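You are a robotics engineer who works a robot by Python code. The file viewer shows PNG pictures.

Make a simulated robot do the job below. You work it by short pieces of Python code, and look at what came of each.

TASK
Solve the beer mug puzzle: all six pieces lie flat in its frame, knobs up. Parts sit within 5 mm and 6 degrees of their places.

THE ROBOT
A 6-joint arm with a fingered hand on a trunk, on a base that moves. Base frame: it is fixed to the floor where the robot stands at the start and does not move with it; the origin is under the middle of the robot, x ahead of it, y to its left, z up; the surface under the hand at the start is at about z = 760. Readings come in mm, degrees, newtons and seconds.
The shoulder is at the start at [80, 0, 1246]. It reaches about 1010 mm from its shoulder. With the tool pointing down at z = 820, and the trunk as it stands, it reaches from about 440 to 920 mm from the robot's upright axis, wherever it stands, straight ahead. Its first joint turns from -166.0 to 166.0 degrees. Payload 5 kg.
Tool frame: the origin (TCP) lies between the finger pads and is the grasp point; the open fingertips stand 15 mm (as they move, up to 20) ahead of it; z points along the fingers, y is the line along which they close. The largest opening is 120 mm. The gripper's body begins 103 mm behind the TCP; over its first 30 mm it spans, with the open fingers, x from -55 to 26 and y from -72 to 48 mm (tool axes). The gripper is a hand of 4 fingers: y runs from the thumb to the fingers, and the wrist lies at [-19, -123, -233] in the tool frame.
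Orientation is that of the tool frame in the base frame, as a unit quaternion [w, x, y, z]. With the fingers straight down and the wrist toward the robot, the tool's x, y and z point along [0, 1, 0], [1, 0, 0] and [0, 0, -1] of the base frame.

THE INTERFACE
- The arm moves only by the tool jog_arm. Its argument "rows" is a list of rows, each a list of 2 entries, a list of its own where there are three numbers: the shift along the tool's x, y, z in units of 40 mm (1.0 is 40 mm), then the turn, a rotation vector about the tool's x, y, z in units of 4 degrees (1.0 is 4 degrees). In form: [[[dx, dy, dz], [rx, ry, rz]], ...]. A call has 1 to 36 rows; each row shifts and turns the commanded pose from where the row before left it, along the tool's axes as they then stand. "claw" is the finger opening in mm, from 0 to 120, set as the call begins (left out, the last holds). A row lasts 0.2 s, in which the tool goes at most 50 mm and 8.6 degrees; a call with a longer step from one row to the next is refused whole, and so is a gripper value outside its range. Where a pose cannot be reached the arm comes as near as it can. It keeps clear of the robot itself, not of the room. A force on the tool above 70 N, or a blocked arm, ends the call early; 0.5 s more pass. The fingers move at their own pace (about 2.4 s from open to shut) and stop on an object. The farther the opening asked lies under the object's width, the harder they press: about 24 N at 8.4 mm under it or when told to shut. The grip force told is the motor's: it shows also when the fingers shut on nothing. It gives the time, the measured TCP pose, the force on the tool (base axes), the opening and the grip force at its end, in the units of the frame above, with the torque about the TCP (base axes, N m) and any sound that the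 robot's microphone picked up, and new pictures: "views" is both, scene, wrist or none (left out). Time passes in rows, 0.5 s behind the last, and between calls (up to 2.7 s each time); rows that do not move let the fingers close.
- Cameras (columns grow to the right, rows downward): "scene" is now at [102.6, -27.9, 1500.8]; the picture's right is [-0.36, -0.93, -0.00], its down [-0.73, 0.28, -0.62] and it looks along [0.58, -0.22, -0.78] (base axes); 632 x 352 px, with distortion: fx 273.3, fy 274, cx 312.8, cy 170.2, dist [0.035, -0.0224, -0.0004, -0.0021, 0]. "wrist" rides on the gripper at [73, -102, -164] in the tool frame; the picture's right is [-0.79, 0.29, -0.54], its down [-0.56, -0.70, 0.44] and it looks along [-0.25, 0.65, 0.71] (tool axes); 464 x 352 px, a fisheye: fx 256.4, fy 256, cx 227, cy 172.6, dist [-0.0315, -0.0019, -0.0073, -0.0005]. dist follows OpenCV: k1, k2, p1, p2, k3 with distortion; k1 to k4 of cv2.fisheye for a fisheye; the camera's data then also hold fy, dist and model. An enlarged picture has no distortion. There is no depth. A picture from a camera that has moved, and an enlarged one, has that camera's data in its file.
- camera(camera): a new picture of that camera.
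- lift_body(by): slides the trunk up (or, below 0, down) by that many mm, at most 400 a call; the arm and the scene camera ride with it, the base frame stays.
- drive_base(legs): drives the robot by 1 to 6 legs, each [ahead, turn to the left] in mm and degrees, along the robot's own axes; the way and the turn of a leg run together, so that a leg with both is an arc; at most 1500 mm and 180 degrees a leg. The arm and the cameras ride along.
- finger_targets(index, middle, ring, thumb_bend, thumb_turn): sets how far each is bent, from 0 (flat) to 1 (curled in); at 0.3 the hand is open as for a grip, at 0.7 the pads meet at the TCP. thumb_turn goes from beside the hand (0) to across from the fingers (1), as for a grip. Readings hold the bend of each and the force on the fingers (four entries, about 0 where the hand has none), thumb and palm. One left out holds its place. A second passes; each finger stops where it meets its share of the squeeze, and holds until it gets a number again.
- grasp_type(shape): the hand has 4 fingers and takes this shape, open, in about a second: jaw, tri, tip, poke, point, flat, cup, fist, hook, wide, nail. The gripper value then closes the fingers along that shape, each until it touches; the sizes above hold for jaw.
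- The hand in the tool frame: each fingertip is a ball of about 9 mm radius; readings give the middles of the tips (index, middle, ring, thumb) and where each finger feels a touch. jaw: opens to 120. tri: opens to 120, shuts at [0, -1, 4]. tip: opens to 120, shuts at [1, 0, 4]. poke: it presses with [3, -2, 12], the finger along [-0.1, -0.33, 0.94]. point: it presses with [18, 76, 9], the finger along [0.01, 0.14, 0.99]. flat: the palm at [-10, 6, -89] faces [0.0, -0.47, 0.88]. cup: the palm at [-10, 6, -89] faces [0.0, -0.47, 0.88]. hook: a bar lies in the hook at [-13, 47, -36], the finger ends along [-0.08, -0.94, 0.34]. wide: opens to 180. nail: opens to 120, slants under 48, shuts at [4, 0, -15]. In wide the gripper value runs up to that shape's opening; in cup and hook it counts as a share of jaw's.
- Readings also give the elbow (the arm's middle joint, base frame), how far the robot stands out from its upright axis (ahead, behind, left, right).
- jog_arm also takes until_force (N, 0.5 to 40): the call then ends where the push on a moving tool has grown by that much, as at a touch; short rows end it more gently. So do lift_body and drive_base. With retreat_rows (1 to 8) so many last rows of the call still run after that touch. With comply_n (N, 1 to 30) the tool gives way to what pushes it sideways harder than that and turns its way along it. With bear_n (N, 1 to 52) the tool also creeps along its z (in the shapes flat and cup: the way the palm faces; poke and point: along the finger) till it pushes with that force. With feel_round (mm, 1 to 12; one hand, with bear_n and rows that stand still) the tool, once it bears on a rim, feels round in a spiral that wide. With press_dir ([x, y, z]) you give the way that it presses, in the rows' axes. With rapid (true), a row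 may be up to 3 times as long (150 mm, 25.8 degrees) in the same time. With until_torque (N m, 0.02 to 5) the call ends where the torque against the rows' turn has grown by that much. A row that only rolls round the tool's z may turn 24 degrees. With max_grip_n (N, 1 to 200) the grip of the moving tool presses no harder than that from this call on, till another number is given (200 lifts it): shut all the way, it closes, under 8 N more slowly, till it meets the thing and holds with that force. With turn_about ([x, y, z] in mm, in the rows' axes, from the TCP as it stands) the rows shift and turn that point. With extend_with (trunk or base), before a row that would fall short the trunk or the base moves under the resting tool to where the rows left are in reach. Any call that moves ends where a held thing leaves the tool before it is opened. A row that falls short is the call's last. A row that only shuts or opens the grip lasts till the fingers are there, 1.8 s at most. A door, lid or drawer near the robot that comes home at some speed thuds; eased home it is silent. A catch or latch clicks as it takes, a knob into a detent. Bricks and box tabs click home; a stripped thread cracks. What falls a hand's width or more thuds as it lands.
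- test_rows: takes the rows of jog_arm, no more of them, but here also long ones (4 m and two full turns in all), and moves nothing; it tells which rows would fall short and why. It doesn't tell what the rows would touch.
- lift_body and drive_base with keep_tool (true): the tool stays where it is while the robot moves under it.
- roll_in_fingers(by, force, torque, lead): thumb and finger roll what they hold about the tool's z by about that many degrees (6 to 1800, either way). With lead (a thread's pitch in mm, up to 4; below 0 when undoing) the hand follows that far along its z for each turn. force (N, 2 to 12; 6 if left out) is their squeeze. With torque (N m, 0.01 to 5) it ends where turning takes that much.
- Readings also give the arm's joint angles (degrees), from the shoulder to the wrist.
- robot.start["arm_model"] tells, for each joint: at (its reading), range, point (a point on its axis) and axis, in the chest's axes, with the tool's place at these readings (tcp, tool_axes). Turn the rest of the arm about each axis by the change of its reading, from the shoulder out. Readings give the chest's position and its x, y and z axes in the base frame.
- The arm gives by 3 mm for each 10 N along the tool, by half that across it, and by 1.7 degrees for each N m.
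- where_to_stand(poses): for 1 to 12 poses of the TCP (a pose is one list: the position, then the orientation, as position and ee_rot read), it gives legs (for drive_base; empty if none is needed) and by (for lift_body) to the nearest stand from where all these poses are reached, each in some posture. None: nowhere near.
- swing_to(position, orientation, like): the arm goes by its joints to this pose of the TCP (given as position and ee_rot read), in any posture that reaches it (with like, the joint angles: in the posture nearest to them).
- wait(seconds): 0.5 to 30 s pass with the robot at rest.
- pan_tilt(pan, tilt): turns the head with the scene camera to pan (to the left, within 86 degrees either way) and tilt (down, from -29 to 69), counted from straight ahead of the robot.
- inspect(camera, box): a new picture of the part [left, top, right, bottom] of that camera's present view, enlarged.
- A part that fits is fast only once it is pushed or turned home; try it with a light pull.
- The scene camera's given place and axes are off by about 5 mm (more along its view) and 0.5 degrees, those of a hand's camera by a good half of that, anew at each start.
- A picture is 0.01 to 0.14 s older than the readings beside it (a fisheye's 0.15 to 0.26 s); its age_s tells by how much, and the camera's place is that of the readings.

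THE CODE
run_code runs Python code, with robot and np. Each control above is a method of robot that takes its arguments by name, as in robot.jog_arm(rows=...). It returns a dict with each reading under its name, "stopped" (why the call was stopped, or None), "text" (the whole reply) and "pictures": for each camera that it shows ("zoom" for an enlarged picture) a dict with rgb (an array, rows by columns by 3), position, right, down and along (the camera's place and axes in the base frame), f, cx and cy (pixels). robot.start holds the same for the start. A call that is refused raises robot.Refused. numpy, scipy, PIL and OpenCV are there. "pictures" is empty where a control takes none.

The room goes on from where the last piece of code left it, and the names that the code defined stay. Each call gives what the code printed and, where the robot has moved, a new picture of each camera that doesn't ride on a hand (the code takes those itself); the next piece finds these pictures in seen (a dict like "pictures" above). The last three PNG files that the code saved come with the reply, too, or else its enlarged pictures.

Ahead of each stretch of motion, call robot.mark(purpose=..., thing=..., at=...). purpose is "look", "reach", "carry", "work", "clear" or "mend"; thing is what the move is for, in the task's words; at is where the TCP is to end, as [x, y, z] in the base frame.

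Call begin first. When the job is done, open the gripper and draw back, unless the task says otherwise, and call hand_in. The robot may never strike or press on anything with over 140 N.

Request:
begin()

```text
The code runs in /workdir/runs/start0.
time_s: 0.0
position: [380.8, -606.2, 981.3]
ee_rot: [0.0, 0.707, 0.707, 0.0]
wrist_force: [-0.9, -0.1, -0.4]
wrist_torque: [-0.02, -0.01, -0.03]
finger_gap: 119.5
gripper_force: 0.0
shape: jaw
bend: [0.3, 0.3, 0.3, 0.3, 0.97]
finger forces: [0.1, 0.0, 0.0, 0.0, 0.1, 0.0]
fingertips: [[8.2, 68.3, 3.4], [-13.7, 68.6, 4.4], [-36.0, 68.6, -0.2], [-0.5, -69.1, 2.5]]
joint angles: [74.3, 54.6, 0.0, 72.2, 38.1, -110.3, -55.3]
elbow: [176.3, -339.4, 1038.2]
trunk travel left (down, up): [-525.0, 315.0]
robot x, y, heading: [0.2, -0.9, 0.1]
stands out: [471.0, 296.0, 338.0, 681.0]
chest position: [0.1, -0.6, 1245.2]
chest axes: [[1.0, 0.0, 0.0], [0.0, 1.0, 0.0002], [0.0, -0.0002, 1.0]]
head pan, tilt: [-20.8, 51.7]
at 0 s; pictures: scene
```

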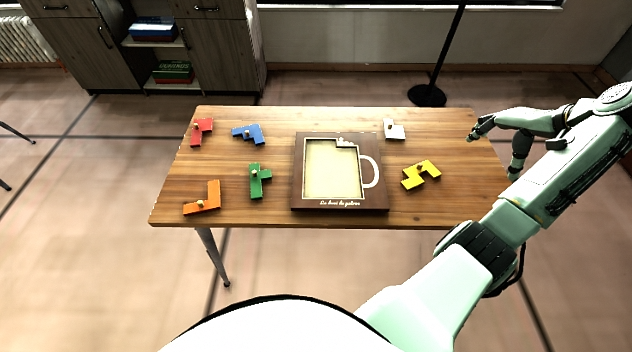

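```python
import numpy as np
from PIL import Image
print({k:(v if k not in('pictures',) else None) for k,v in robot.start.items()})
p=robot.start['pictures']['scene']
print({k:v for k,v in p.items() if k!='rgb'})
z=robot.inspect(camera='scene',box=[170,95,450,230])
z=z['pictures']['zoom']
print({k:v for k,v in z.items() if k!='rgb'}, z['rgb'].shape)
```

```text
{'stopped': None, 'text': 'time_s: 0.0\nposition: [380.8, -606.2, 981.3]\nee_rot: [0.0, 0.707, 0.707, 0.0]\nwrist_force: [-0.9, -0.1, -0.4]\nwrist_torque: [-0.02, -0.01, -0.03]\nfinger_gap: 119.5\ngripper_force: 0.0\nshape: jaw\nbend: [0.3, 0.3, 0.3, 0.3, 0.97]\nfinger forces: [0.1, 0.0, 0.0, 0.0, 0.1, 0.0]\nfingertips: [[8.2, 68.3, 3.4], [-13.7, 68.6, 4.4], [-36.0, 68.6, -0.2], [-0.5, -69.1, 2.5]]\njoint angles: [74.3, 54.6, 0.0, 72.2, 38.1, -110.3, -55.3]\nelbow: [176.3, -339.4, 1038.2]\ntrunk travel left (down, up): [-525.0, 315.0]\nrobot x, y, heading: [0.2, -0.9, 0.1]\nstands out: [471.0, 296.0, 338.0, 681.0]\nchest position: [0.1, -0.6, 1245.2]\nchest axes: [[1.0, 0.0, 0.0], [0.0, 1.0, 0.0002], [0.0, -0.0002, 1.0]]\nhead pan, tilt: [-20.8, 51.7]', 'time_s': 0.0, 'position': [380.8, -606.2, 981.3], 'ee_rot': [0.0, 0.707, 0.707, 0.0], 'wrist_force': [-0.9, -0.1, -0.4], 'wrist_torque': [-0.02, -0.01, -0.03], 'finger_gap': 119.5, 'gripper_force': 0.0, 'shape': 'jaw', 'bend': [0.3, 0.3, 0.3, 0.3, 0.97], 'finger forces': [0.1, 0.0, 0.0, 0.0, 0.1, 0.0], 'fingertips': [[8.2, 68.3, 3.4], [-13.7, 68.6, 4.4], [-36.0, 68.6, -0.2], [-0.5, -69.1, 2.5]], 'joint angles': [74.3, 54.6, 0.0, 72.2, 38.1, -110.3, -55.3], 'elbow': [176.3, -339.4, 1038.2], 'trunk travel left (down, up)': [-525.0, 315.0], 'robot x, y, heading': [0.2, -0.9, 0.1], 'stands out': [471.0, 296.0, 338.0, 681.0], 'chest position': [0.1, -0.6, 1245.2], 'chest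 axes': [[1.0, 0.0, 0.0], [0.0, 1.0, 0.0002], [0.0, -0.0002, 1.0]], 'head pan, tilt': [-20.8, 51.7], 'pictures': None, 'arm_model': {'at': [74.27, 54.55, 0.0, 72.19, 38.12, -110.32, -55.33], 'range': [[-164.0, 164.0], [-66.0, 124.0], [0.0, 0.0], [2.0, 147.0], [-164.0, 164.0], [-115.0, 115.0], [-172.0, 172.0]], 'point': [[79.9, 0.3, 105.1], [79.9, 0.3, 0.1], [106.9, -95.5, -70.7], [175.9, -340.6, -204.4], [205.8, -446.8, -170.3], [256.0, -625.0, -32.0], [298.2, -625.0, -88.0]], 'axis': [[0.0, -0.0002, -1.0], [-0.9626, -0.2711, 0.0], [0.0, 0.0, 0.0], [-0.9626, -0.2711, 0.0], [0.2172, -0.7712, 0.5984], [-0.6571, -0.5688, -0.4945], [0.6015, -0.0003, -0.7989]], 'slides': [False, False, False, False, False, False, False], 'tcp': [378.9, -605.7, -265.1], 'tool_axes': [[0.0002, 1.0, -0.0003], [1.0, -0.0002, -0.0004], [-0.0004, -0.0003, -1.0]]}}
{'position': array([ 102.6,  -27.9, 1500.8]), 'right': array([-3.551e-01, -9.348e-01, -2.000e-04]), 'down': array([-0.7337,  0.2788, -0.6196]), 'along': array([ 0.5792, -0.2199, -0.7849]), 'f': 273.3, 'cx': 312.8, 'cy': 170.2, 'fy': 274.0, 'dist': array([ 0.035 , -0.0224, -0.0004, -0.0021,  0.    ]), 'model': 'radial', 'age_s': 0.042}
{'position': array([ 102.6,  -27.9, 1500.8]), 'right': array([-3.551e-01, -9.348e-01, -2.000e-04]), 'down': array([-0.7337,  0.2788, -0.6196]), 'along': array([ 0.5792, -0.2199, -0.7849]), 'f': 621.5, 'cx': 321.2, 'cy': 192.7, 'age_s': 0.042} (351, 632, 3)
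at 0 s; pictures: 002_zoom.png
```

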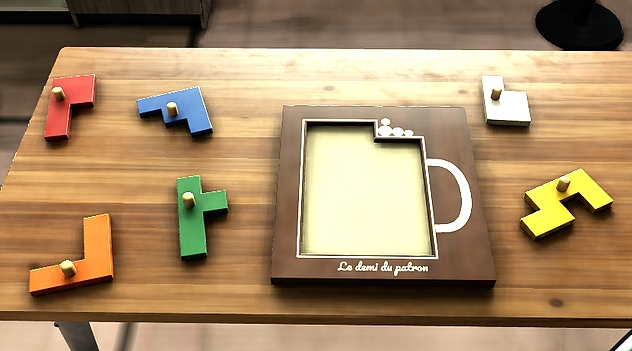

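```python
import pickle
Z={}
def zoom(name,box,cam='scene'):
    z=robot.inspect(camera=cam,box=box)['pictures']['zoom']
    Z[name]=z
    return z
for n,(cx,cy) in dict(red=(202,132),blue=(248,134),orange=(202,197),green=(260,180),white=(394,130),yellow=(421,174)).items():
    z=zoom(n,[cx-52,cy-29,cx+52,cy+29])
    print(n,z['rgb'].shape,z['f'],z['cx'],z['cy'],z['along'],z['right'])
z=zoom('frame',[265,128,415,212])
def mont(names,fn,cols=2):
    ims=[Z[n]['rgb'] for n in names]
    h=max(i.shape[0] for i in ims); w=max(i.shape[1] for i in ims)
    rows=(len(ims)+cols-1)//cols
    M=np.zeros((rows*h,cols*w,3),np.uint8)
    for k,i in enumerate(ims):
        M[(k//cols)*h:(k//cols)*h+i.shape[0],(k%cols)*w:(k%cols)*w+i.shape[1]]=i
    Image.fromarray(M).save(fn)
mont(['red','blue','orange','green'],'a.png')
mont(['white','yellow'],'b.png')
Image.fromarray(Z['frame']['rgb']).resize((1264,704),Image.LANCZOS).save('c.png')
```

```text
red (351, 632, 3) 1662.9 982.8 405.8 [ 0.5792 -0.2199 -0.7849] [-3.551e-01 -9.348e-01 -2.000e-04]
blue (351, 632, 3) 1660.4 706.4 394.3 [ 0.5792 -0.2199 -0.7849] [-3.551e-01 -9.348e-01 -2.000e-04]
orange (351, 632, 3) 1662.9 983.0 13.3 [ 0.5792 -0.2199 -0.7849] [-3.551e-01 -9.348e-01 -2.000e-04]
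green (351, 632, 3) 1658.0 634.1 116.2 [ 0.5792 -0.2199 -0.7849] [-3.551e-01 -9.348e-01 -2.000e-04]
white (351, 632, 3) 1660.4 -176.0 418.5 [ 0.5792 -0.2199 -0.7849] [-3.551e-01 -9.348e-01 -2.000e-04]
yellow (351, 632, 3) 1660.4 -338.6 152.5 [ 0.5792 -0.2199 -0.7849] [-3.551e-01 -9.348e-01 -2.000e-04]
at 0 s; pictures: a.png, b.png, c.png
```

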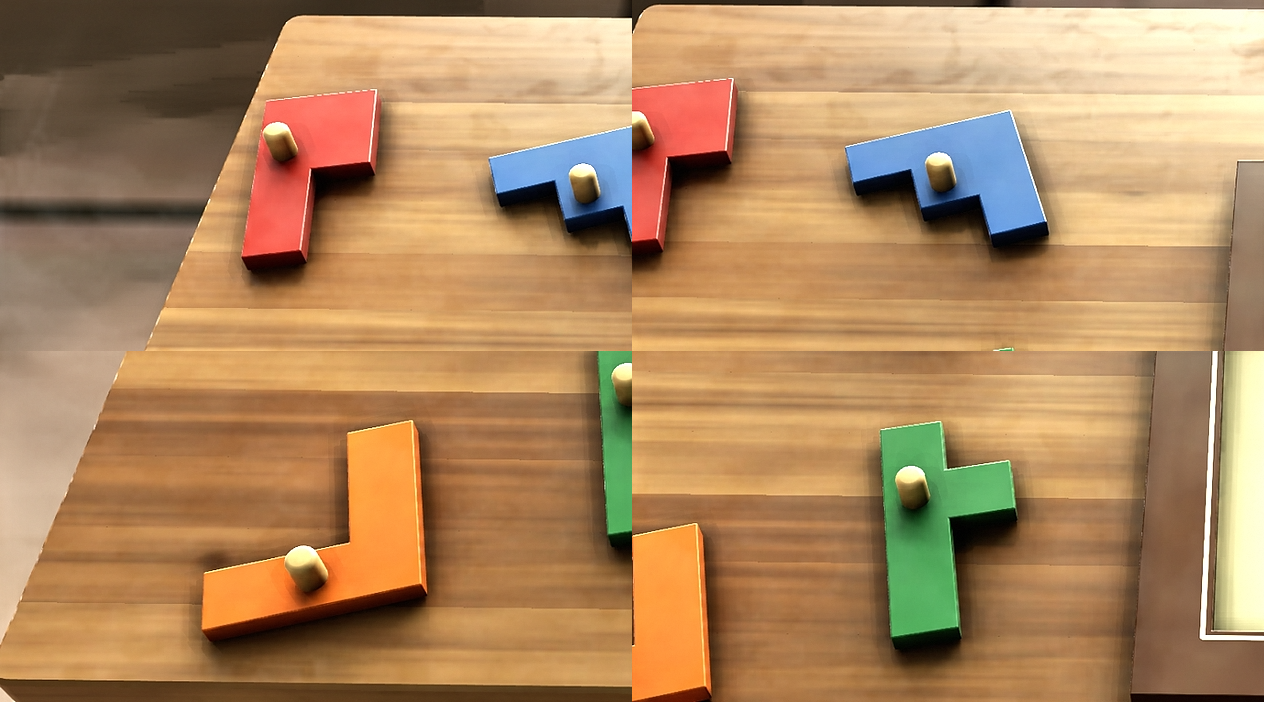

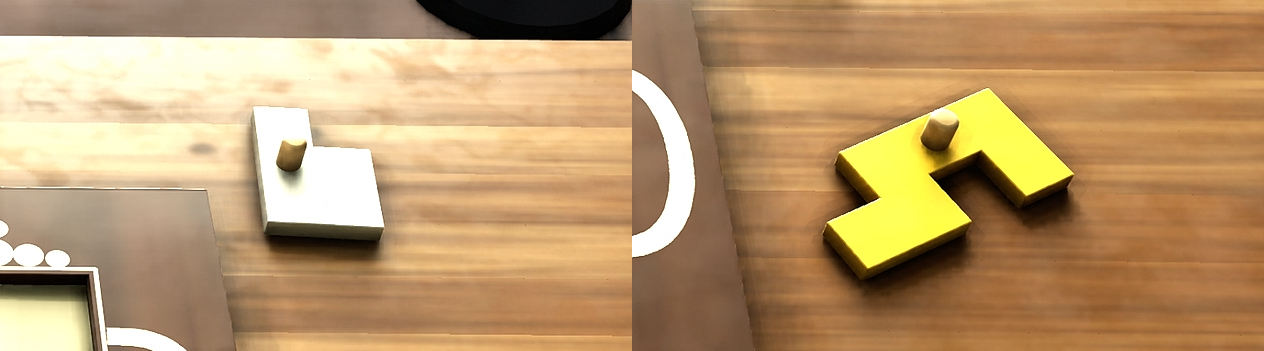

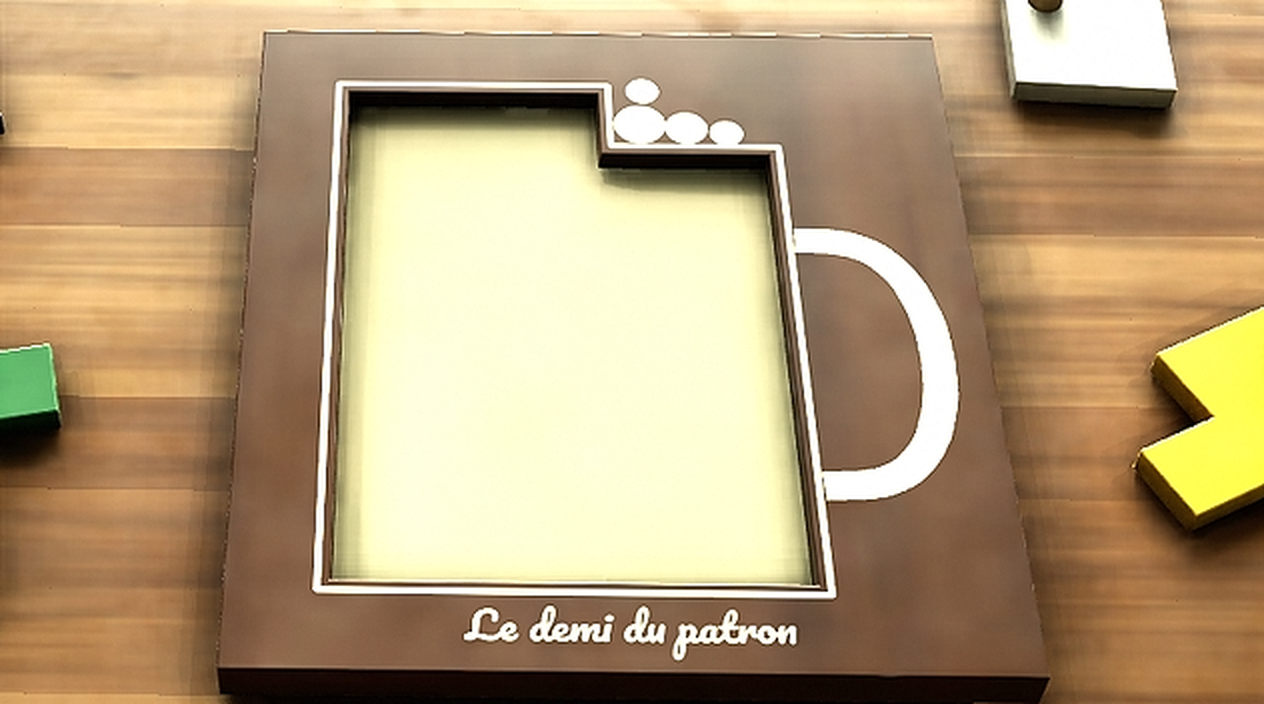

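```python
import cv2
def ray(z,u,v):
    if z.get('model')=='fisheye':
        K=np.array([[z['f'],0,z['cx']],[0,z['fy'],z['cy']],[0,0,1.]])
        x,y=cv2.fisheye.undistortPoints(np.array([[[u,v]]],float),K,np.array(z['dist'],float))[0,0]
    elif 'dist' in z:
        K=np.array([[z['f'],0,z['cx']],[0,z['fy'],z['cy']],[0,0,1.]])
        x,y=cv2.undistortPoints(np.array([[[u,v]]],float),K,np.array(z['dist'],float))[0,0]
    else:
        x,y=(u-z['cx'])/z['f'],(v-z['cy'])/z['f']
    return z['along']+x*z['right']+y*z['down']
def bp(z,u,v,h):
    d=ray(z,u,v); t=(h-z['position'][2])/d[2]
    return z['position']+t*d
def proj(z,P):
    P=np.asarray(P,float); sh=P.shape[:-1]
    d=P.reshape(-1,3)-z['position']
    c=np.stack([d@z['right'],d@z['down'],d@z['along']],-1)
    if z.get('model')=='fisheye':
        r=np.hypot(c[:,0],c[:,1]); th=np.arctan2(r,c[:,2]); k=z['dist']
        td=th*(1+k[0]*th**2+k[1]*th**4+k[2]*th**6+k[3]*th**8)
        s=td/np.maximum(r,1e-9)
        uv=np.stack([z['f']*c[:,0]*s+z['cx'],z['fy']*c[:,1]*s+z['cy']],-1)
    elif 'dist' in z:
        x=c[:,0]/c[:,2];y=c[:,1]/c[:,2];k1,k2,p1,p2,k3=z['dist'];r2=x*x+y*y
        s=1+k1*r2+k2*r2**2+k3*r2**3
        uv=np.stack([z['f']*(x*s+2*p1*x*y+p2*(r2+2*x*x))+z['cx'],z['fy']*(y*s+p1*(r2+2*y*y)+2*p2*x*y)+z['cy']],-1)
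    else:
        uv=np.stack([z['f']*c[:,0]/c[:,2]+z['cx'],z['f']*c[:,1]/c[:,2]+z['cy']],-1)
    return uv.reshape(sh+(2,))
def top(z,c,h,half=80,s=4,ang=0,grid=0):
    # top view: up = direction ang (deg from +x), right = ang-90
    a=np.radians(ang); up=np.array([np.cos(a),np.sin(a),0]); rt=np.array([np.sin(a),-np.cos(a),0])
    n=int(2*half*s); g=(np.arange(n)+.5)/s-half
    P=np.array([c[0],c[1],h])+g[None,:,None]*rt-g[:,None,None]*up
    uv=proj(z,P).astype(np.float32)
    return cv2.remap(z['rgb'],uv[...,0],uv[...,1],cv2.INTER_CUBIC)
corn=dict(
 red=[(266,101),(377,90),(371,163),(312,169),(303,250),(243,257)],
 blue=[(846-632,147),(1011-632,111),(1046-632,222),(991-632,235),(978-632,195),(923-632,207),(912-632,169),(854-632,183)],
 orange=[(348,433-351),(413,421-351),(421,584-351),(203,629-351),(204,573-351),(350,543-351)],
 green=[(880-632,430-351),(941-632,422-351),(945-632,470-351),(1010-632,461-351),(1015-632,508-351),(950-632,518-351),(959-632,627-351),(892-632,637-351)],
 white=[(252,106),(307,108),(312,146),(371,149),(384,227),(267,222)],
 yellow=[(838-632,152),(988-632,88),(1074-632,173),(1026-632,196),(981-632,151),(930-632,174),(972-632,221),(866-632,268),(826-632,222),(879-632,198)])
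for n,cs in corn.items():
    P=np.array([bp(Z[n],u,v,772) for u,v in cs])[:,:2]
    e=np.roll(P,-1,0)-P
    print(n,P.mean(0).round(1),np.linalg.norm(e,axis=1).round(1),np.degrees(np.arctan2(e[:,1],e[:,0])).round(1))
fc=[(347,90),(601,92),(603,153),(774,153),(820,587),(326,582)]
P=np.array([bp(Z['frame'],u/2,v/2,780) for u,v in fc])[:,:2];e=np.roll(P,-1,0)-P
print(P.round(1),np.linalg.norm(e,axis=1).round(1),np.degrees(np.arctan2(e[:,1],e[:,0])).round(1))
fc=[(264,32),(932,37),(1049,677),(218,668)]
P=np.array([bp(Z['frame'],u/2,v/2,780) for u,v in fc])[:,:2];e=np.roll(P,-1,0)-P
print(P.round(1),np.linalg.norm(e,axis=1).round(1),np.degrees(np.arctan2(e[:,1],e[:,0])).round(1))
```

```text
red [967.2  94.6] [ 70.9  70.1  36.3  71.1  35.1 141.6] [-102.1  168.9   77.8  169.    78.7  -11.3]
blue [883.9 -62.8] [105.9 105.   33.9  36.3  34.   35.4  36.3  34.1] [-92.3 177.8  88.   -0.7  86.9  -0.9  89.2  -2.1]
orange [660.6 125. ] [ 34.4 105.5 105.9  33.4  72.2  72. ] [-97.3 173.3  83.3  -5.4 -96.5  -6.7]
green [676.7 -59.4] [ 34.6  35.6  36.3  33.5  35.6  71.8  34.6 141.6] [-100.9  169.7 -100.6  169.3   80.3  169.7   79.4  -10.1]
white [ 726.8 -600. ] [ 35.8  36.6  37.4  70.4  71.4 107.3] [-114.   153.9 -115.1  154.1   65.7  -25. ]
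yellow [ 493.9 -556.8] [107.   69.5  34.8  35.5  36.2  35.5  71.   33.7  36.1  35.8] [ -84.7 -173.8   96.4    7.    95.8 -175.6   94.9    6.1  -84.1    5.6]
[[ 781.2 -258.7]
 [ 740.3 -362.8]
 [ 706.4 -348.8]
 [ 680.2 -417.5]
 [ 476.2 -334.7]
 [ 543.3 -164.2]] [111.9  36.8  73.6 220.2 183.2 256. ] [-111.4  157.5 -110.8  157.9   68.5  -21.7]
[[ 828.9 -236.2]
 [ 719.2 -516. ]
 [ 412.6 -394.3]
 [ 522.6 -115.4]] [300.5 329.8 299.8 329.3] [-111.4  158.3   68.5  -21.5]
at 0 s; pictures: none, as the robot has not moved
```

```python
from matplotlib.path import Path
```

```text
Traceback (most recent call last):
  File "code4", line 2, in <module>
    from matplotlib.path import Path
ModuleNotFoundError: No module named 'matplotlib'
at 0 s; pictures: none, as the robot has not moved
```

```python
def R2(a):
    a=np.radians(a); return np.array([[np.cos(a),-np.sin(a)],[np.sin(a),np.cos(a)]])
def inside(poly,p):
    return cv2.pointPolygonTest(np.array(poly,np.float32),(float(p[0]),float(p[1])),False)>0
knobpx=dict(red=(285,152),blue=(942-632,181),orange=(311,578-351),green=(914-632,497-351),white=(289,162),yellow=(936-632,140))
PC={}
for n,cs in corn.items():
    P=np.array([bp(Z[n],u,v,772) for u,v in cs])[:,:2]
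    e=np.roll(P,-1,0)-P
    L=np.linalg.norm(e,axis=1); an=np.arctan2(e[:,1],e[:,0])
    a=np.degrees(np.angle((L**2*np.exp(4j*an)).sum())/4)
    Q=(P-P[0])@R2(a)
    G=np.round(Q/35.5).astype(int)
    k=(bp(Z[n],*knobpx[n],772)[:2]-P[0])@R2(a)
    mn=G.min(0); G-=mn; k=k/35.5-mn
    cells=[(i,j) for i in range(5) for j in range(5) if inside(G,(i+.5,j+.5))]
    PC[n]=dict(poly=G,cells=cells,a=a,k=k,P=P)
    print(n,round(a,1),cells,k.round(2))
# frame: X=away from robot (7), Y=left (5)
board={(i,j) for i in range(7) for j in range(5)}-{(6,0),(6,1)}
def rots(cells):
    out=[]
    for r in range(4):
        c=np.round((np.array(cells)+.5)@R2(90*r).T-.5).astype(int)
        out.append((r,c))
    return out
sols=[]
def solve(free,left,cur):
    if not left: sols.append(dict(cur)); return
    t=min(free)
    for n in left:
        for r,c in rots(PC[n]['cells']):
            m=min(map(tuple,c)); off=np.array(t)-m
            s={tuple(x) for x in (c+off).tolist()}
            if s<=free:
                solve(free-s,left-{n},cur+[(n,(r,off,s))])
solve(board,set(PC),[])
print(len(sols))
for s in sols:
    g=[['.']*5 for _ in range(7)]
    for n,(r,off,cs) in s.items():
        for i,j in cs: g[6-i][4-j]=n[0]
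    print('\n'.join(' '.join(x) for x in g))
    print({n:round((-21.5+90*r-PC[n]['a']+180)%360-180) for n,(r,off,cs) in s.items()})
```

```text
red -11.3 [(0, 1), (1, 1), (2, 0), (2, 1), (3, 0), (3, 1)] [2.54 1.53]
blue -2.1 [(0, 0), (1, 0), (1, 1), (2, 0), (2, 1), (2, 2)] [1.59 1.53]
orange -6.6 [(0, 0), (0, 1), (0, 2), (1, 0), (2, 0)] [0.5  1.55]
green -10.2 [(0, 1), (1, 1), (2, 0), (2, 1), (3, 1)] [2.54 1.54]
white -25.0 [(0, 0), (0, 1), (1, 0), (1, 1), (2, 1)] [1.53 1.47]
yellow 5.5 [(0, 0), (0, 2), (0, 3), (1, 0), (1, 1), (1, 2)] [1.51 1.46]
1
r r g . .
r r g w w
r g g w w
r b g y w
o b b y y
o b b b y
o o o y y
{'yellow': -117, 'orange': -105, 'blue': 161, 'white': -176, 'green': 169, 'red': -10}
at 0 s; pictures: none, as the robot has not moved
```

```python
SOL=sols[0]
r=robot.camera(camera='wrist'); w0=r['pictures']['wrist']
print({k:v for k,v in w0.items() if k!='rgb'})
Image.fromarray(w0['rgb']).resize((928,704),Image.LANCZOS).save('a.png')
z=zoom('hand',[450,80,632,200])
Image.fromarray(z['rgb']).resize((z['rgb'].shape[1]*2,z['rgb'].shape[0]*2),Image.LANCZOS).save('b.png')
s0=robot.start['pictures']['scene']
for uv in [(149,225),(197,105),(472,108),(440,229),(300,227)]:
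    print(uv,bp(s0,*uv,760).round())
```

```text
{'position': array([ 277.8, -532. , 1143.8]), 'right': array([ 0.2878, -0.7896,  0.542 ]), 'down': array([-0.7001, -0.5596, -0.4435]), 'along': array([ 0.6534, -0.2519, -0.7138]), 'f': 256.4, 'cx': 227.0, 'cy': 172.6, 'fy': 256.0, 'dist': array([-0.0315, -0.0019, -0.0073, -0.0005]), 'model': 'fisheye', 'age_s': 0.218}
(149, 225) [628. 289. 760.]
(197, 105) [1148.   96.  760.]
(472, 108) [ 721. -973.  760.]
(440, 229) [ 311. -507.  760.]
(300, 227) [ 463. -124.  760.]
at 0 s; pictures: a.png, b.png
```

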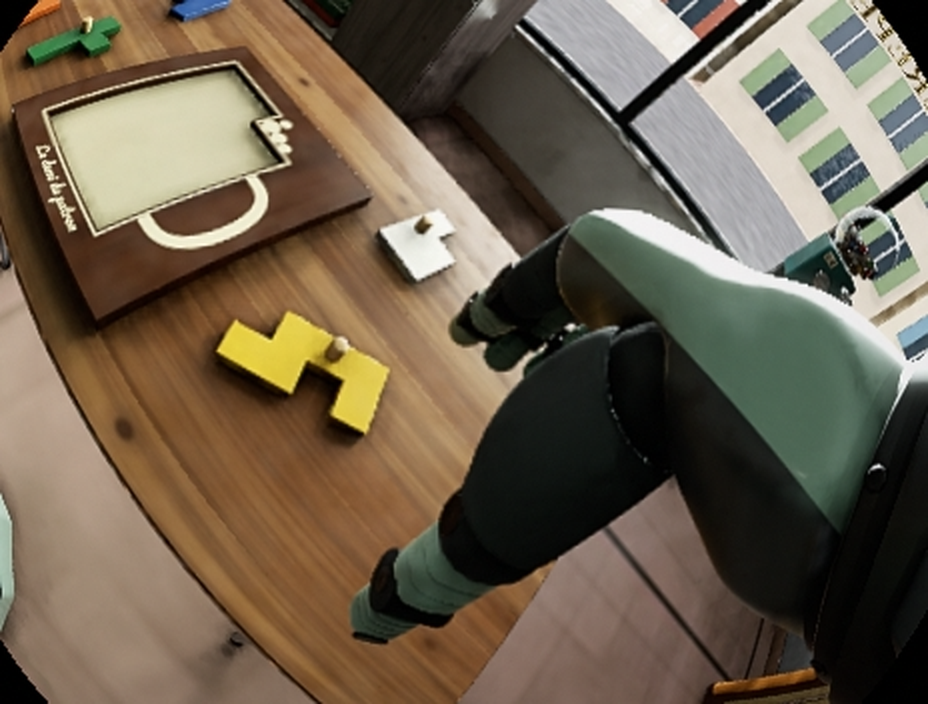

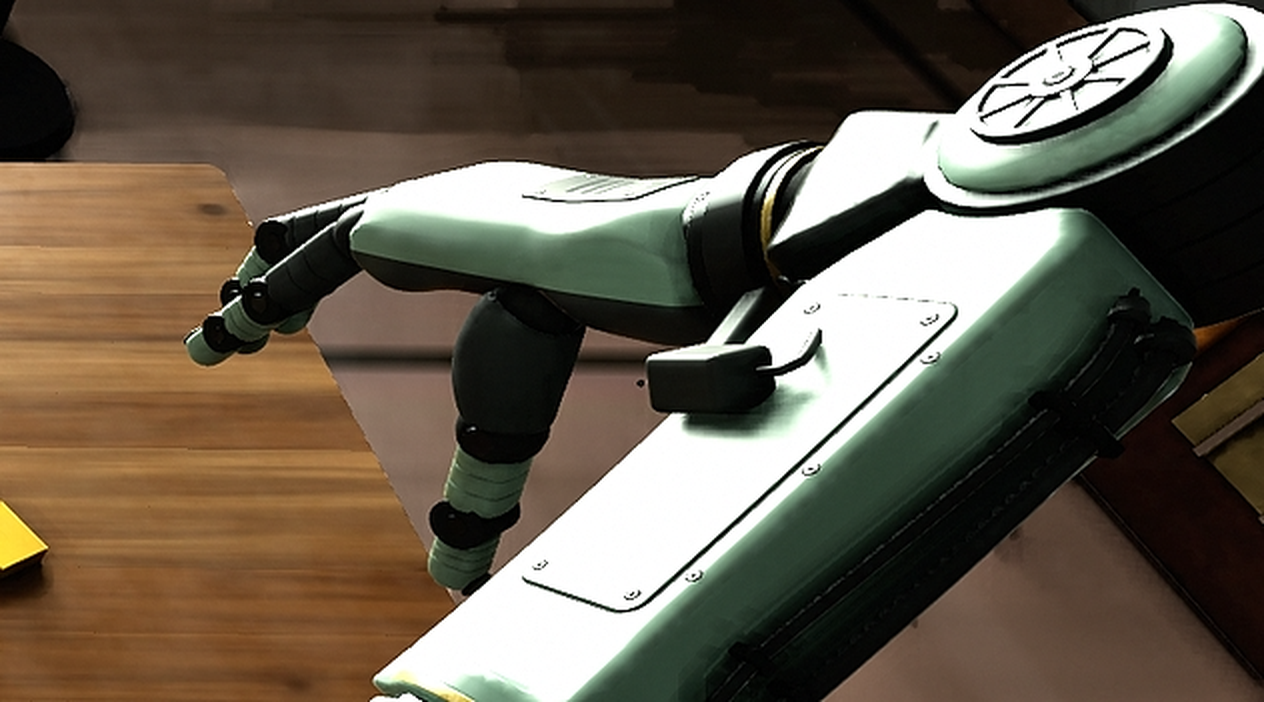

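```python
for n,b in dict(wframe=[0,15,195,165],wyellow=[100,145,205,225],wwhite=[170,93,250,153]).items():
    z=zoom(n,b,'wrist'); print(n,{k:v for k,v in z.items() if k!='rgb'},z['rgb'].shape)
def save(im,fn,s=2):
    Image.fromarray(im).resize((int(im.shape[1]*s),int(im.shape[0]*s)),Image.LANCZOS).save(fn)
save(Z['wframe']['rgb'],'a.png');save(Z['wyellow']['rgb'],'b.png');save(Z['wwhite']['rgb'],'c.png')
```

```text
wframe {'position': array([ 277.8, -532. , 1143.8]), 'right': array([ 0.2878, -0.7896,  0.542 ]), 'down': array([-0.7001, -0.5596, -0.4435]), 'along': array([ 0.6534, -0.2519, -0.7138]), 'f': 219.4, 'cx': 470.4, 'cy': 470.4, 'age_s': 0.218} (464, 464, 3)
wyellow {'position': array([ 277.8, -532. , 1143.8]), 'right': array([ 0.2878, -0.7896,  0.542 ]), 'down': array([-0.7001, -0.5596, -0.4435]), 'along': array([ 0.6534, -0.2519, -0.7138]), 'f': 988.6, 'cx': 549.0, 'cy': 177.3, 'age_s': 0.218} (464, 464, 3)
wwhite {'position': array([ 277.8, -532. , 1143.8]), 'right': array([ 0.2878, -0.7896,  0.542 ]), 'down': array([-0.7001, -0.5596, -0.4435]), 'along': array([ 0.6534, -0.2519, -0.7138]), 'f': 1412.5, 'cx': 331.6, 'cy': 518.4, 'age_s': 0.218} (464, 464, 3)
at 0 s; pictures: a.png, b.png, c.png
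```

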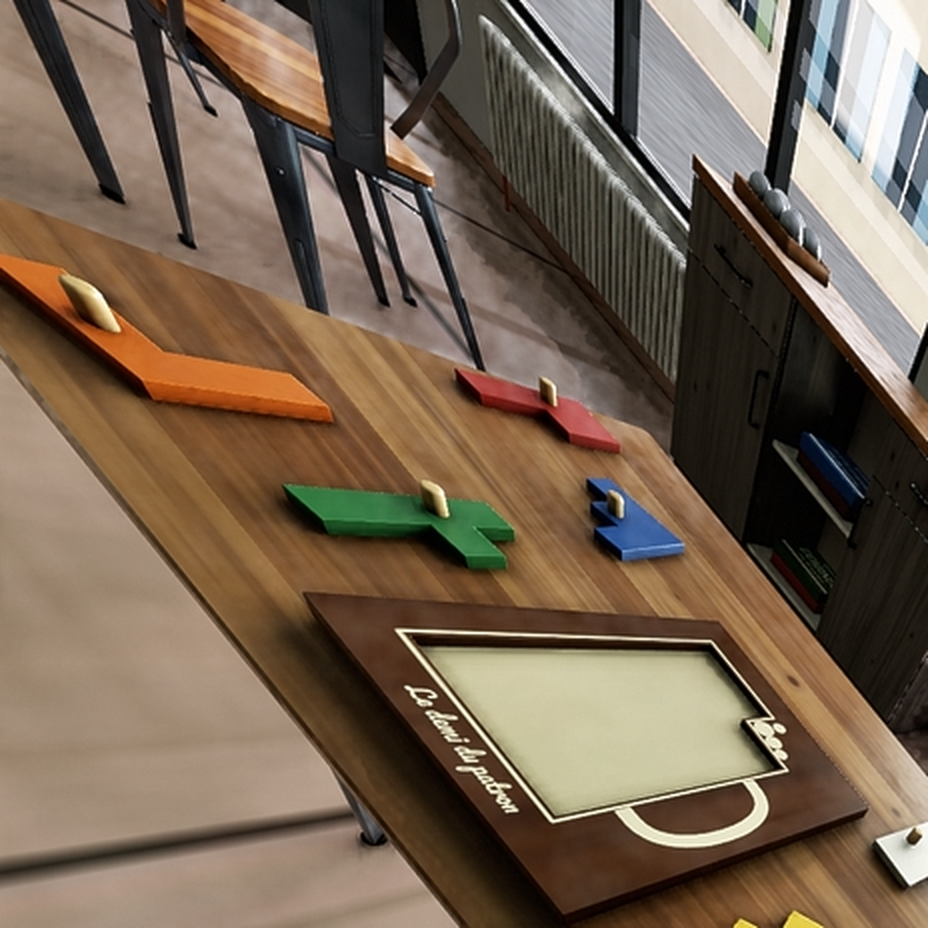

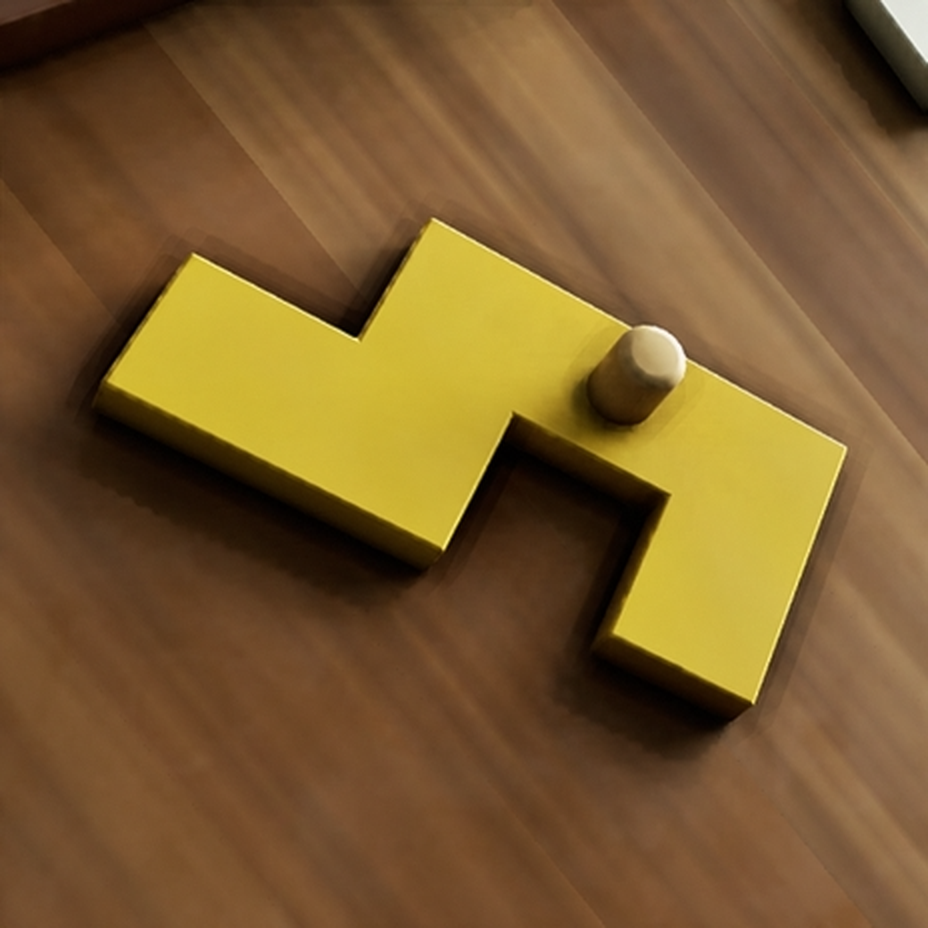

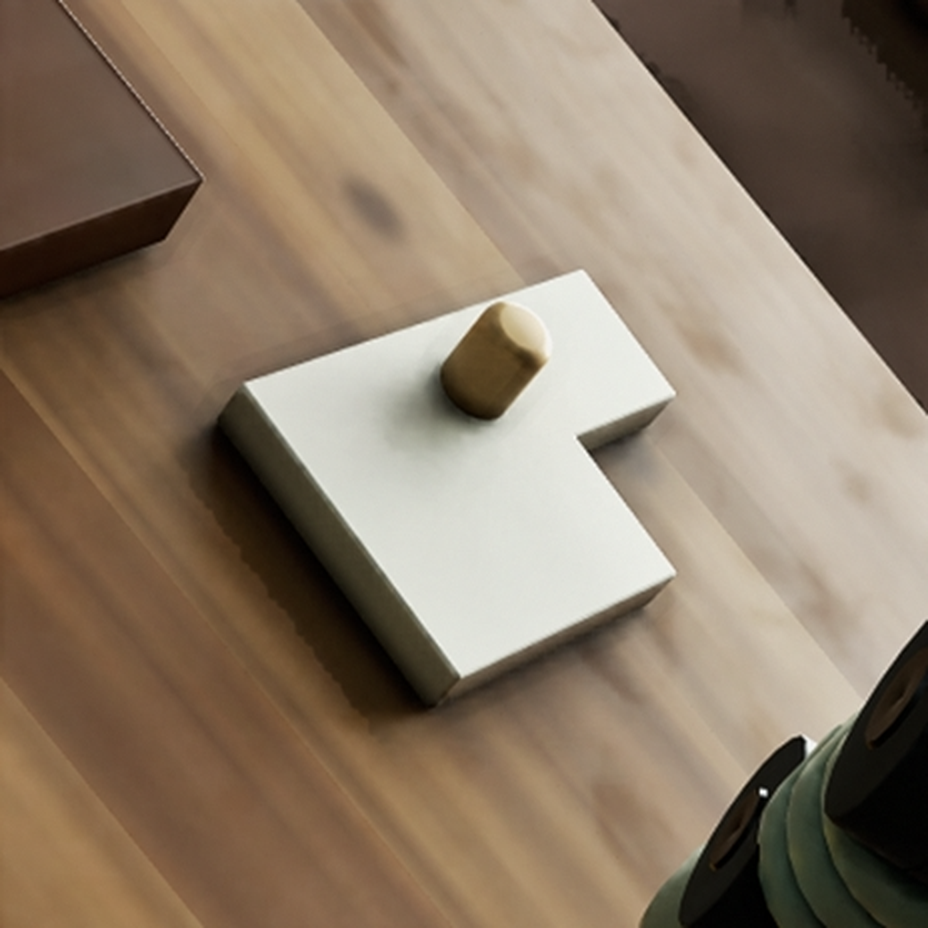

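```python
from scipy.spatial.transform import Rotation as Rot, Slerp
from scipy.optimize import least_squares
AM=robot.start['arm_model']
JI=[0,1,3,4,5,6]
q0=np.array(AM['at'])[JI]; QR=np.array(AM['range'])[JI]; JP=np.array(AM['point'])[JI]; JA=np.array(AM['axis'])[JI]; JA/=np.linalg.norm(JA,axis=1)[:,None]
T0p=np.array(AM['tcp']); T0R=Rot.from_matrix(np.array(AM['tool_axes']).T).as_matrix()
def rod(a,th):
    K=np.array([[0,-a[2],a[1]],[a[2],0,-a[0]],[-a[1],a[0],0]]); return np.eye(3)+np.sin(th)*K+(1-np.cos(th))*K@K
def fk(q,allp=False):
    R=np.eye(3);t=np.zeros(3);pts=[]
    for i in range(6):
        pts.append(R@JP[i]+t)
        Ri=rod(JA[i],np.radians(q[i]-q0[i])); t=t+R@(JP[i]-Ri@JP[i]); R=R@Ri
    if allp: return R@T0p+t,R@T0R,np.array(pts)
    return R@T0p+t,R@T0R
def Rtool(yaw):
    # tool y points along base direction yaw; z down
    a=np.radians(yaw); y=np.array([np.cos(a),np.sin(a),0]); z=np.array([0,0,-1.]); return np.stack([np.cross(y,z),y,z],1)
WT=T0R.T@(JP[4]-T0p); A6=T0R.T@JA[5]
print(WT,A6)
SH=JP[1]; 
def ang(a,b,n): return np.degrees(np.arctan2(np.dot(np.cross(a,b),n),np.dot(a,b)-np.dot(a,n)*np.dot(b,n)))
pl=lambda v:v-np.dot(v,JA[1])*JA[1]
L1=np.linalg.norm(pl(JP[2]-SH));L2=np.linalg.norm(pl(JP[4]-JP[2]));print(L1,L2,np.dot(JP[4]-SH,JA[1]))
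h0=np.cross(JA[1],[0,0,1.]);h0*=np.sign(h0@(JP[4]-SH))
el=lambda v:np.degrees(np.arctan2(v[2],v@h0))
e1=el(JP[2]-SH);e2=el(JP[4]-JP[2]);az0=np.degrees(np.arctan2(h0[1],h0[0]));print(e1,e2,az0)
def ik(p,R):
    # p,R in chest axes; returns list of solutions (unclipped), or []
    W=p+R@WT; d=W-SH; az=np.degrees(np.arctan2(d[1],d[0])); r=np.hypot(d[0],d[1]); D=np.hypot(r,d[2])
    if D>L1+L2-1e-6 or D<abs(L1-L2): return []
    b=np.degrees(np.arctan2(d[2],r)); a1=np.degrees(np.arccos((L1**2+D*D-L2**2)/(2*L1*D))); a2=np.degrees(np.arccos((L2**2+D*D-L1**2)/(2*L2*D)))
    E1=b-a1;E2=b+a2
    q=q0.copy(); q[0]=q0[0]-(az-az0); q[1]=q0[1]+S2*(E1-e1); q[2]=q0[2]+S3*((E2-E1)-(e2-e1))
    R3=np.eye(3)
    for i in range(3): R3=R3@rod(JA[i],np.radians(q[i]-q0[i]))
    M=R3.T@R@T0R.T
    v=M@JA[5]; c=np.degrees(np.arccos(np.clip(v@JA[3],-1,1))); out=[]
    for q5 in(-c,c):
        R5=rod(JA[4],np.radians(q5-q0[4])); u=R5@JA[5]
        d4=ang(u,v,JA[3]); R4=rod(JA[3],np.radians(d4)); N=(R4@R5).T@M
        d6=ang(JA[4],N@JA[4],JA[5])
        qq=q.copy();qq[3]=(q0[3]+d4+180)%360-180;qq[4]=q5;qq[5]=(q0[5]+d6+180)%360-180
        out.append(qq)
    return out
S2=np.sign(el(rod(JA[1],.1)@(JP[2]-SH))-e1);S3=np.sign(el(rod(JA[2],.1)@(JP[4]-JP[2]))-e2);print(S2,S3)
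print(ik(T0p,T0R))
for yaw in (0,60,-60):
  for q in ik(np.array([700,-100,-456.]),Rtool(yaw)): print(q.round(1),fk(q)[0].round(1),np.abs(fk(q)[1]-Rtool(yaw)).max().round(4))
```

```text
[ -19.39451068 -122.98935955 -233.04501796] [5.99645276e-05 6.01806432e-01 7.98641982e-01]
408.96095159515477 342.0835131781488 0.004969766500999175
-30.003158569019366 30.26303583913858 -74.27102441157376
1.0 1.0
[array([  74.27043833,   54.55      ,   72.18999999,   38.12015981,
       -110.31488086,  -55.33029469]), array([  74.27043833,   54.55      ,   72.18999999, -141.87869595,
        110.31488086,  124.66713225])]
[ 13.5  23.4  96.4   8.2 -83.6 -11.8] [ 700.  -100.  -456.1] 0.0001
[  13.5   23.4   96.4 -171.8   83.6  168.2] [ 699.9 -100.1 -456.1] 0.0001
[ 20.6  37.9  71.1  37.  -99.6 -71.1] [ 700.  -100.  -456.1] 0.0001
[  20.6   37.9   71.1 -143.    99.6  108.9] [ 699.9 -100.1 -456.2] 0.0001
[  0.4  27.4  89.7 -31.4 -95.4  50.5] [ 699.9 -100.  -456.2] 0.0001
[   0.4   27.4   89.7  148.6   95.4 -129.5] [ 699.9 -100.1 -456.1] 0.0001
at 0 s; pictures: none, as the robot has not moved
```

```python
CELL=36.0
FA=-21.5
Pf=np.array([bp(Z['frame'],u/2,v/2,780) for u,v in [(347,90),(601,92),(603,153),(774,153),(820,587),(326,582)]])[:,:2]
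FC=(Pf[0]+Pf[4])/2   # centre of the 7x5 box
for n in PC:
    pc=PC[n]; kc=np.floor(pc['k'])+.5; pc['kc']=kc
    pc['pick']=bp(Z[n],*knobpx[n],772)[:2]
    r,off,cs=SOL[n]; pc['r']=r
    pc['kb']=R2(90*r)@kc+off
    pc['place']=FC+R2(FA)@((pc['kb']-[3.5,2.5])*CELL)
    pc['turn']=(FA+90*r-pc['a']+180)%360-180
    print(n,pc['pick'].round(),pc['place'].round(),pc['kb'],round(pc['turn']))
def margin(q): 
    return min((q-QR[:,0]).min(),(QR[:,1]-q).min())
def feas(xy,z,yaw,ch,br=0):
    s=ik(np.array([xy[0],xy[1],z])-ch,Rtool(yaw))
    if not s: return None
    return s[br]
def rng(xy,ch,zs=(790,840),m=4):
    ok=[]
    for yaw in range(-200,181,5):
        qs=[feas(xy,z,yaw,ch) for z in zs]
        if all(q is not None and margin(q)>m and q[2]>20 for q in qs): ok.append(yaw)
    if not ok: return '-'
    segs=[];st=ok[0]
    for a,b in zip(ok,ok[1:]+[999]):
        if b-a>5: segs.append((st,a)); st=b
    return segs
for bx,by in [(0,0),(60,-20),(110,-40)]:
  for dz in (-100,0,100,200):
    ch=np.array([bx,by,1245.2+dz]); print('base',bx,by,'dz',dz)
    for n in PC: print('   ',n,round(PC[n]['turn']),rng(PC[n]['pick'],ch),rng(PC[n]['place'],ch))
```

```text
red [990. 109.] [ 722. -256.] [5.5 4.5] -10
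blue [886. -62.] [ 595. -284.] [2.5 2.5] 161
orange [632. 135.] [ 588. -203.] [1.5 4.5] -105
green [690. -43.] [ 662. -310.] [4.5 2.5] 169
white [ 730. -583.] [ 636. -377.] [4.5 0.5] -176
yellow [ 520. -573.] [ 535. -337.] [1.5 0.5] -117
base 0 0 dz -100
    red -10 - [(-90, 75)]
    blue 161 [(-65, 35)] [(-55, 5)]
    orange -105 [(5, 30)] -
    green 169 [(-40, 40)] [(-85, 40)]
    white -176 - [(-95, 40)]
    yellow -117 [(-140, 30)] [(-45, -20)]
base 0 0 dz 0
    red -10 - [(-125, 65)]
    blue 161 [(-50, 25)] [(-95, 45)]
    orange -105 [(-45, 80)] [(-80, 40)]
    green 169 [(-75, 75)] [(-110, 70)]
    white -176 - [(-120, 60)]
    yellow -117 [(-140, 20)] [(-95, 30)]
base 0 0 dz 100
    red -10 - [(-105, 45)]
    blue 161 - [(-120, 80)]
    orange -105 [(-70, 110)] [(-105, 70)]
    green 169 [(-100, 100)] [(-125, 55)]
    white -176 - [(-125, 40)]
    yellow -117 [(-120, 0)] [(-120, 60)]
base 0 0 dz 200
    red -10 - [(-80, 15)]
    blue 161 - [(-135, 60)]
    orange -105 [(-100, 110)] [(-150, 85)]
    green 169 [(-100, 70)] [(-100, 25)]
    white -176 - [(-100, 15)]
    yellow -117 [(-90, -35)] [(-150, 60)]
base 60 -20 dz -100
    red -10 [(-10, 10)] [(-65, 30)]
    blue 161 [(-90, 65)] -
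    orange -105 - -
    green 169 - [(-60, 10)]
    white -176 [(-100, -5)] [(-70, 10)]
    yellow -117 [(-115, 20)] -
base 60 -20 dz 0
    red -10 - [(-95, 65)]
    blue 161 [(-80, 55)] [(-85, 25)]
    orange -105 [(-35, 70)] [(-70, 25)]
    green 169 [(-60, 60)] [(-95, 45)]
    white -176 [(-85, -20)] [(-105, 45)]
    yellow -117 [(-145, 40)] [(-90, 15)]
base 60 -20 dz 100
    red -10 - [(-135, 75)]
    blue 161 [(-60, 35)] [(-110, 55)]
    orange -105 [(-60, 100)] [(-95, 55)]
    green 169 [(-85, 90)] [(-120, 85)]
    white -176 - [(-135, 70)]
    yellow -117 [(-150, 20)] [(-115, 40)]
base 60 -20 dz 200
    red -10 - [(-110, 45)]
    blue 161 - [(-140, 90)]
    orange -105 [(-90, 150)] [(-120, 85)]
    green 169 [(-125, 105)] [(-130, 55)]
    white -176 - [(-130, 40)]
    yellow -117 [(-120, -5)] [(-145, 80)]
base 110 -40 dz -100
    red -10 [(-45, 50)] [(-35, 0)]
    blue 161 [(-70, 90)] -
    orange -105 - -
    green 169 - -
    white -176 [(-125, 15)] -
    yellow -117 [(-100, -5)] -
base 110 -40 dz 0
    red -10 [(-30, 35)] [(-85, 45)]
    blue 161 [(-100, 80)] [(-75, 15)]
    orange -105 [(-25, 70)] [(-60, 15)]
    green 169 [(-50, 50)] [(-85, 30)]
    white -176 [(-115, 5)] [(-95, 25)]
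    yellow -117 [(-130, 25)] [(-85, 0)]
base 110 -40 dz 100
    red -10 - [(-110, 75)]
    blue 161 [(-85, 60)] [(-105, 45)]
    orange -105 [(-50, 100)] [(-90, 50)]
    green 169 [(-75, 80)] [(-110, 60)]
    white -176 [(-90, -15)] [(-120, 55)]
    yellow -117 [(-170, 40)] [(-110, 30)]
base 110 -40 dz 200
    red -10 - [(-135, 70)]
    blue 161 [(-55, 35)] [(-130, 75)]
    orange -105 [(-75, 130)] [(-115, 75)]
    green 169 [(-105, 115)] [(-155, 80)]
    white -176 - [(-155, 65)]
    yellow -117 [(-145, 10)] [(-135, 60)]
at 0 s; pictures: none, as the robot has not moved
```

```python
from scipy.ndimage import map_coordinates, gaussian_filter, gaussian_filter1d
def vheight(z,topuv,botuv,htop):
    P=bp(z,*topuv,htop)
    hs=np.arange(0,40,.1); uv=proj(z,P-np.outer(hs,[0,0,1])); d=np.linalg.norm(uv-botuv,axis=1)
    return hs[d.argmin()].round(1),d.min().round(1)
h=lambda a:(np.array(a)+.5)/2-.5
print('white thick',vheight(Z['wwhite'],h((460,680)),h((434,707)),772),vheight(Z['wwhite'],h((245,383)),h((219,419)),772),vheight(Z['wwhite'],h((676,574)),h((645,605)),772))
print('frame thick',vheight(Z['wwhite'],h((203,179)),h((163,240)),780))
print('yellow',vheight(Z['wyellow'],h((443,550)),h((424,570)),772),vheight(Z['wyellow'],h((753,705)),h((728,720)),772))
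print('recess',vheight(Z['frame'],h((603,153)),h((602,168)),780))
# knob: base centre and top centre
for zn,b,t in [('wwhite',(478,384),(521,327)),('wyellow',(620,392),(657,351))]:
    z=Z[zn];P=bp(z,*h(b),772); hs=np.arange(0,40,.1); d=np.linalg.norm(proj(z,P+np.outer(hs,[0,0,1]))-h(t),axis=1); print('knob',P.round(1),hs[d.argmin()],d.min(), 'mm/px2',np.dot(P-z['position'],z['along'])/z['f']/2)
def tri(obs):
    A=np.zeros((3,3));b=np.zeros(3)
    for z,uv in obs:
        d=ray(z,*uv);d=d/np.linalg.norm(d);M=np.eye(3)-np.outer(d,d);A+=M;b+=M@z['position']
    P=np.linalg.solve(A,b)
    return P.round(1),[np.linalg.norm(np.cross(P-z['position'],ray(z,*uv)/np.linalg.norm(ray(z,*uv)))).round(1) for z,uv in obs]
print(tri([(Z['white'],(384,227)),(Z['wwhite'],h((460,680)))]))
print(tri([(Z['white'],(252,106)),(Z['wwhite'],h((583,269)))]))
print(tri([(Z['yellow'],(1074-632,173)),(Z['wyellow'],h((847,447)))]))
print(tri([(Z['frame'],h((932,37))),(Z['wwhite'],h((203,179)))]))
print(tri([(Z['frame'],h((218,668))),(Z['wframe'],h((304,592)))]))
```

```text
white thick (np.float64(9.9), np.float64(0.6)) (np.float64(11.4), np.float64(0.2)) (np.float64(11.7), np.float64(0.4))
frame thick (np.float64(18.3), np.float64(0.4))
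yellow (np.float64(11.6), np.float64(1.1)) (np.float64(11.9), np.float64(1.7))
recess (np.float64(9.3), np.float64(0.2))
knob [ 735.5 -572.6  772. ] 18.1 1.4289177693567912 mm/px2 0.20343261367143506
knob [ 526.5 -563.   772. ] 20.8 0.6061282510600319 mm/px2 0.22035999475783632
(array([ 647. , -595.6,  787. ]), [np.float64(0.1), np.float64(0.1)])
(array([ 773. , -577.9,  783.8]), [np.float64(0.7), np.float64(0.7)])
(array([ 461. , -586.6,  849.7]), [np.float64(25.8), np.float64(25.8)])
(array([ 708.7, -507.3,  792.7]), [np.float64(0.0), np.float64(0.0)])
(array([ 522.3, -114.9,  785.6]), [np.float64(2.4), np.float64(2.4)])
at 0 s; pictures: none, as the robot has not moved
```

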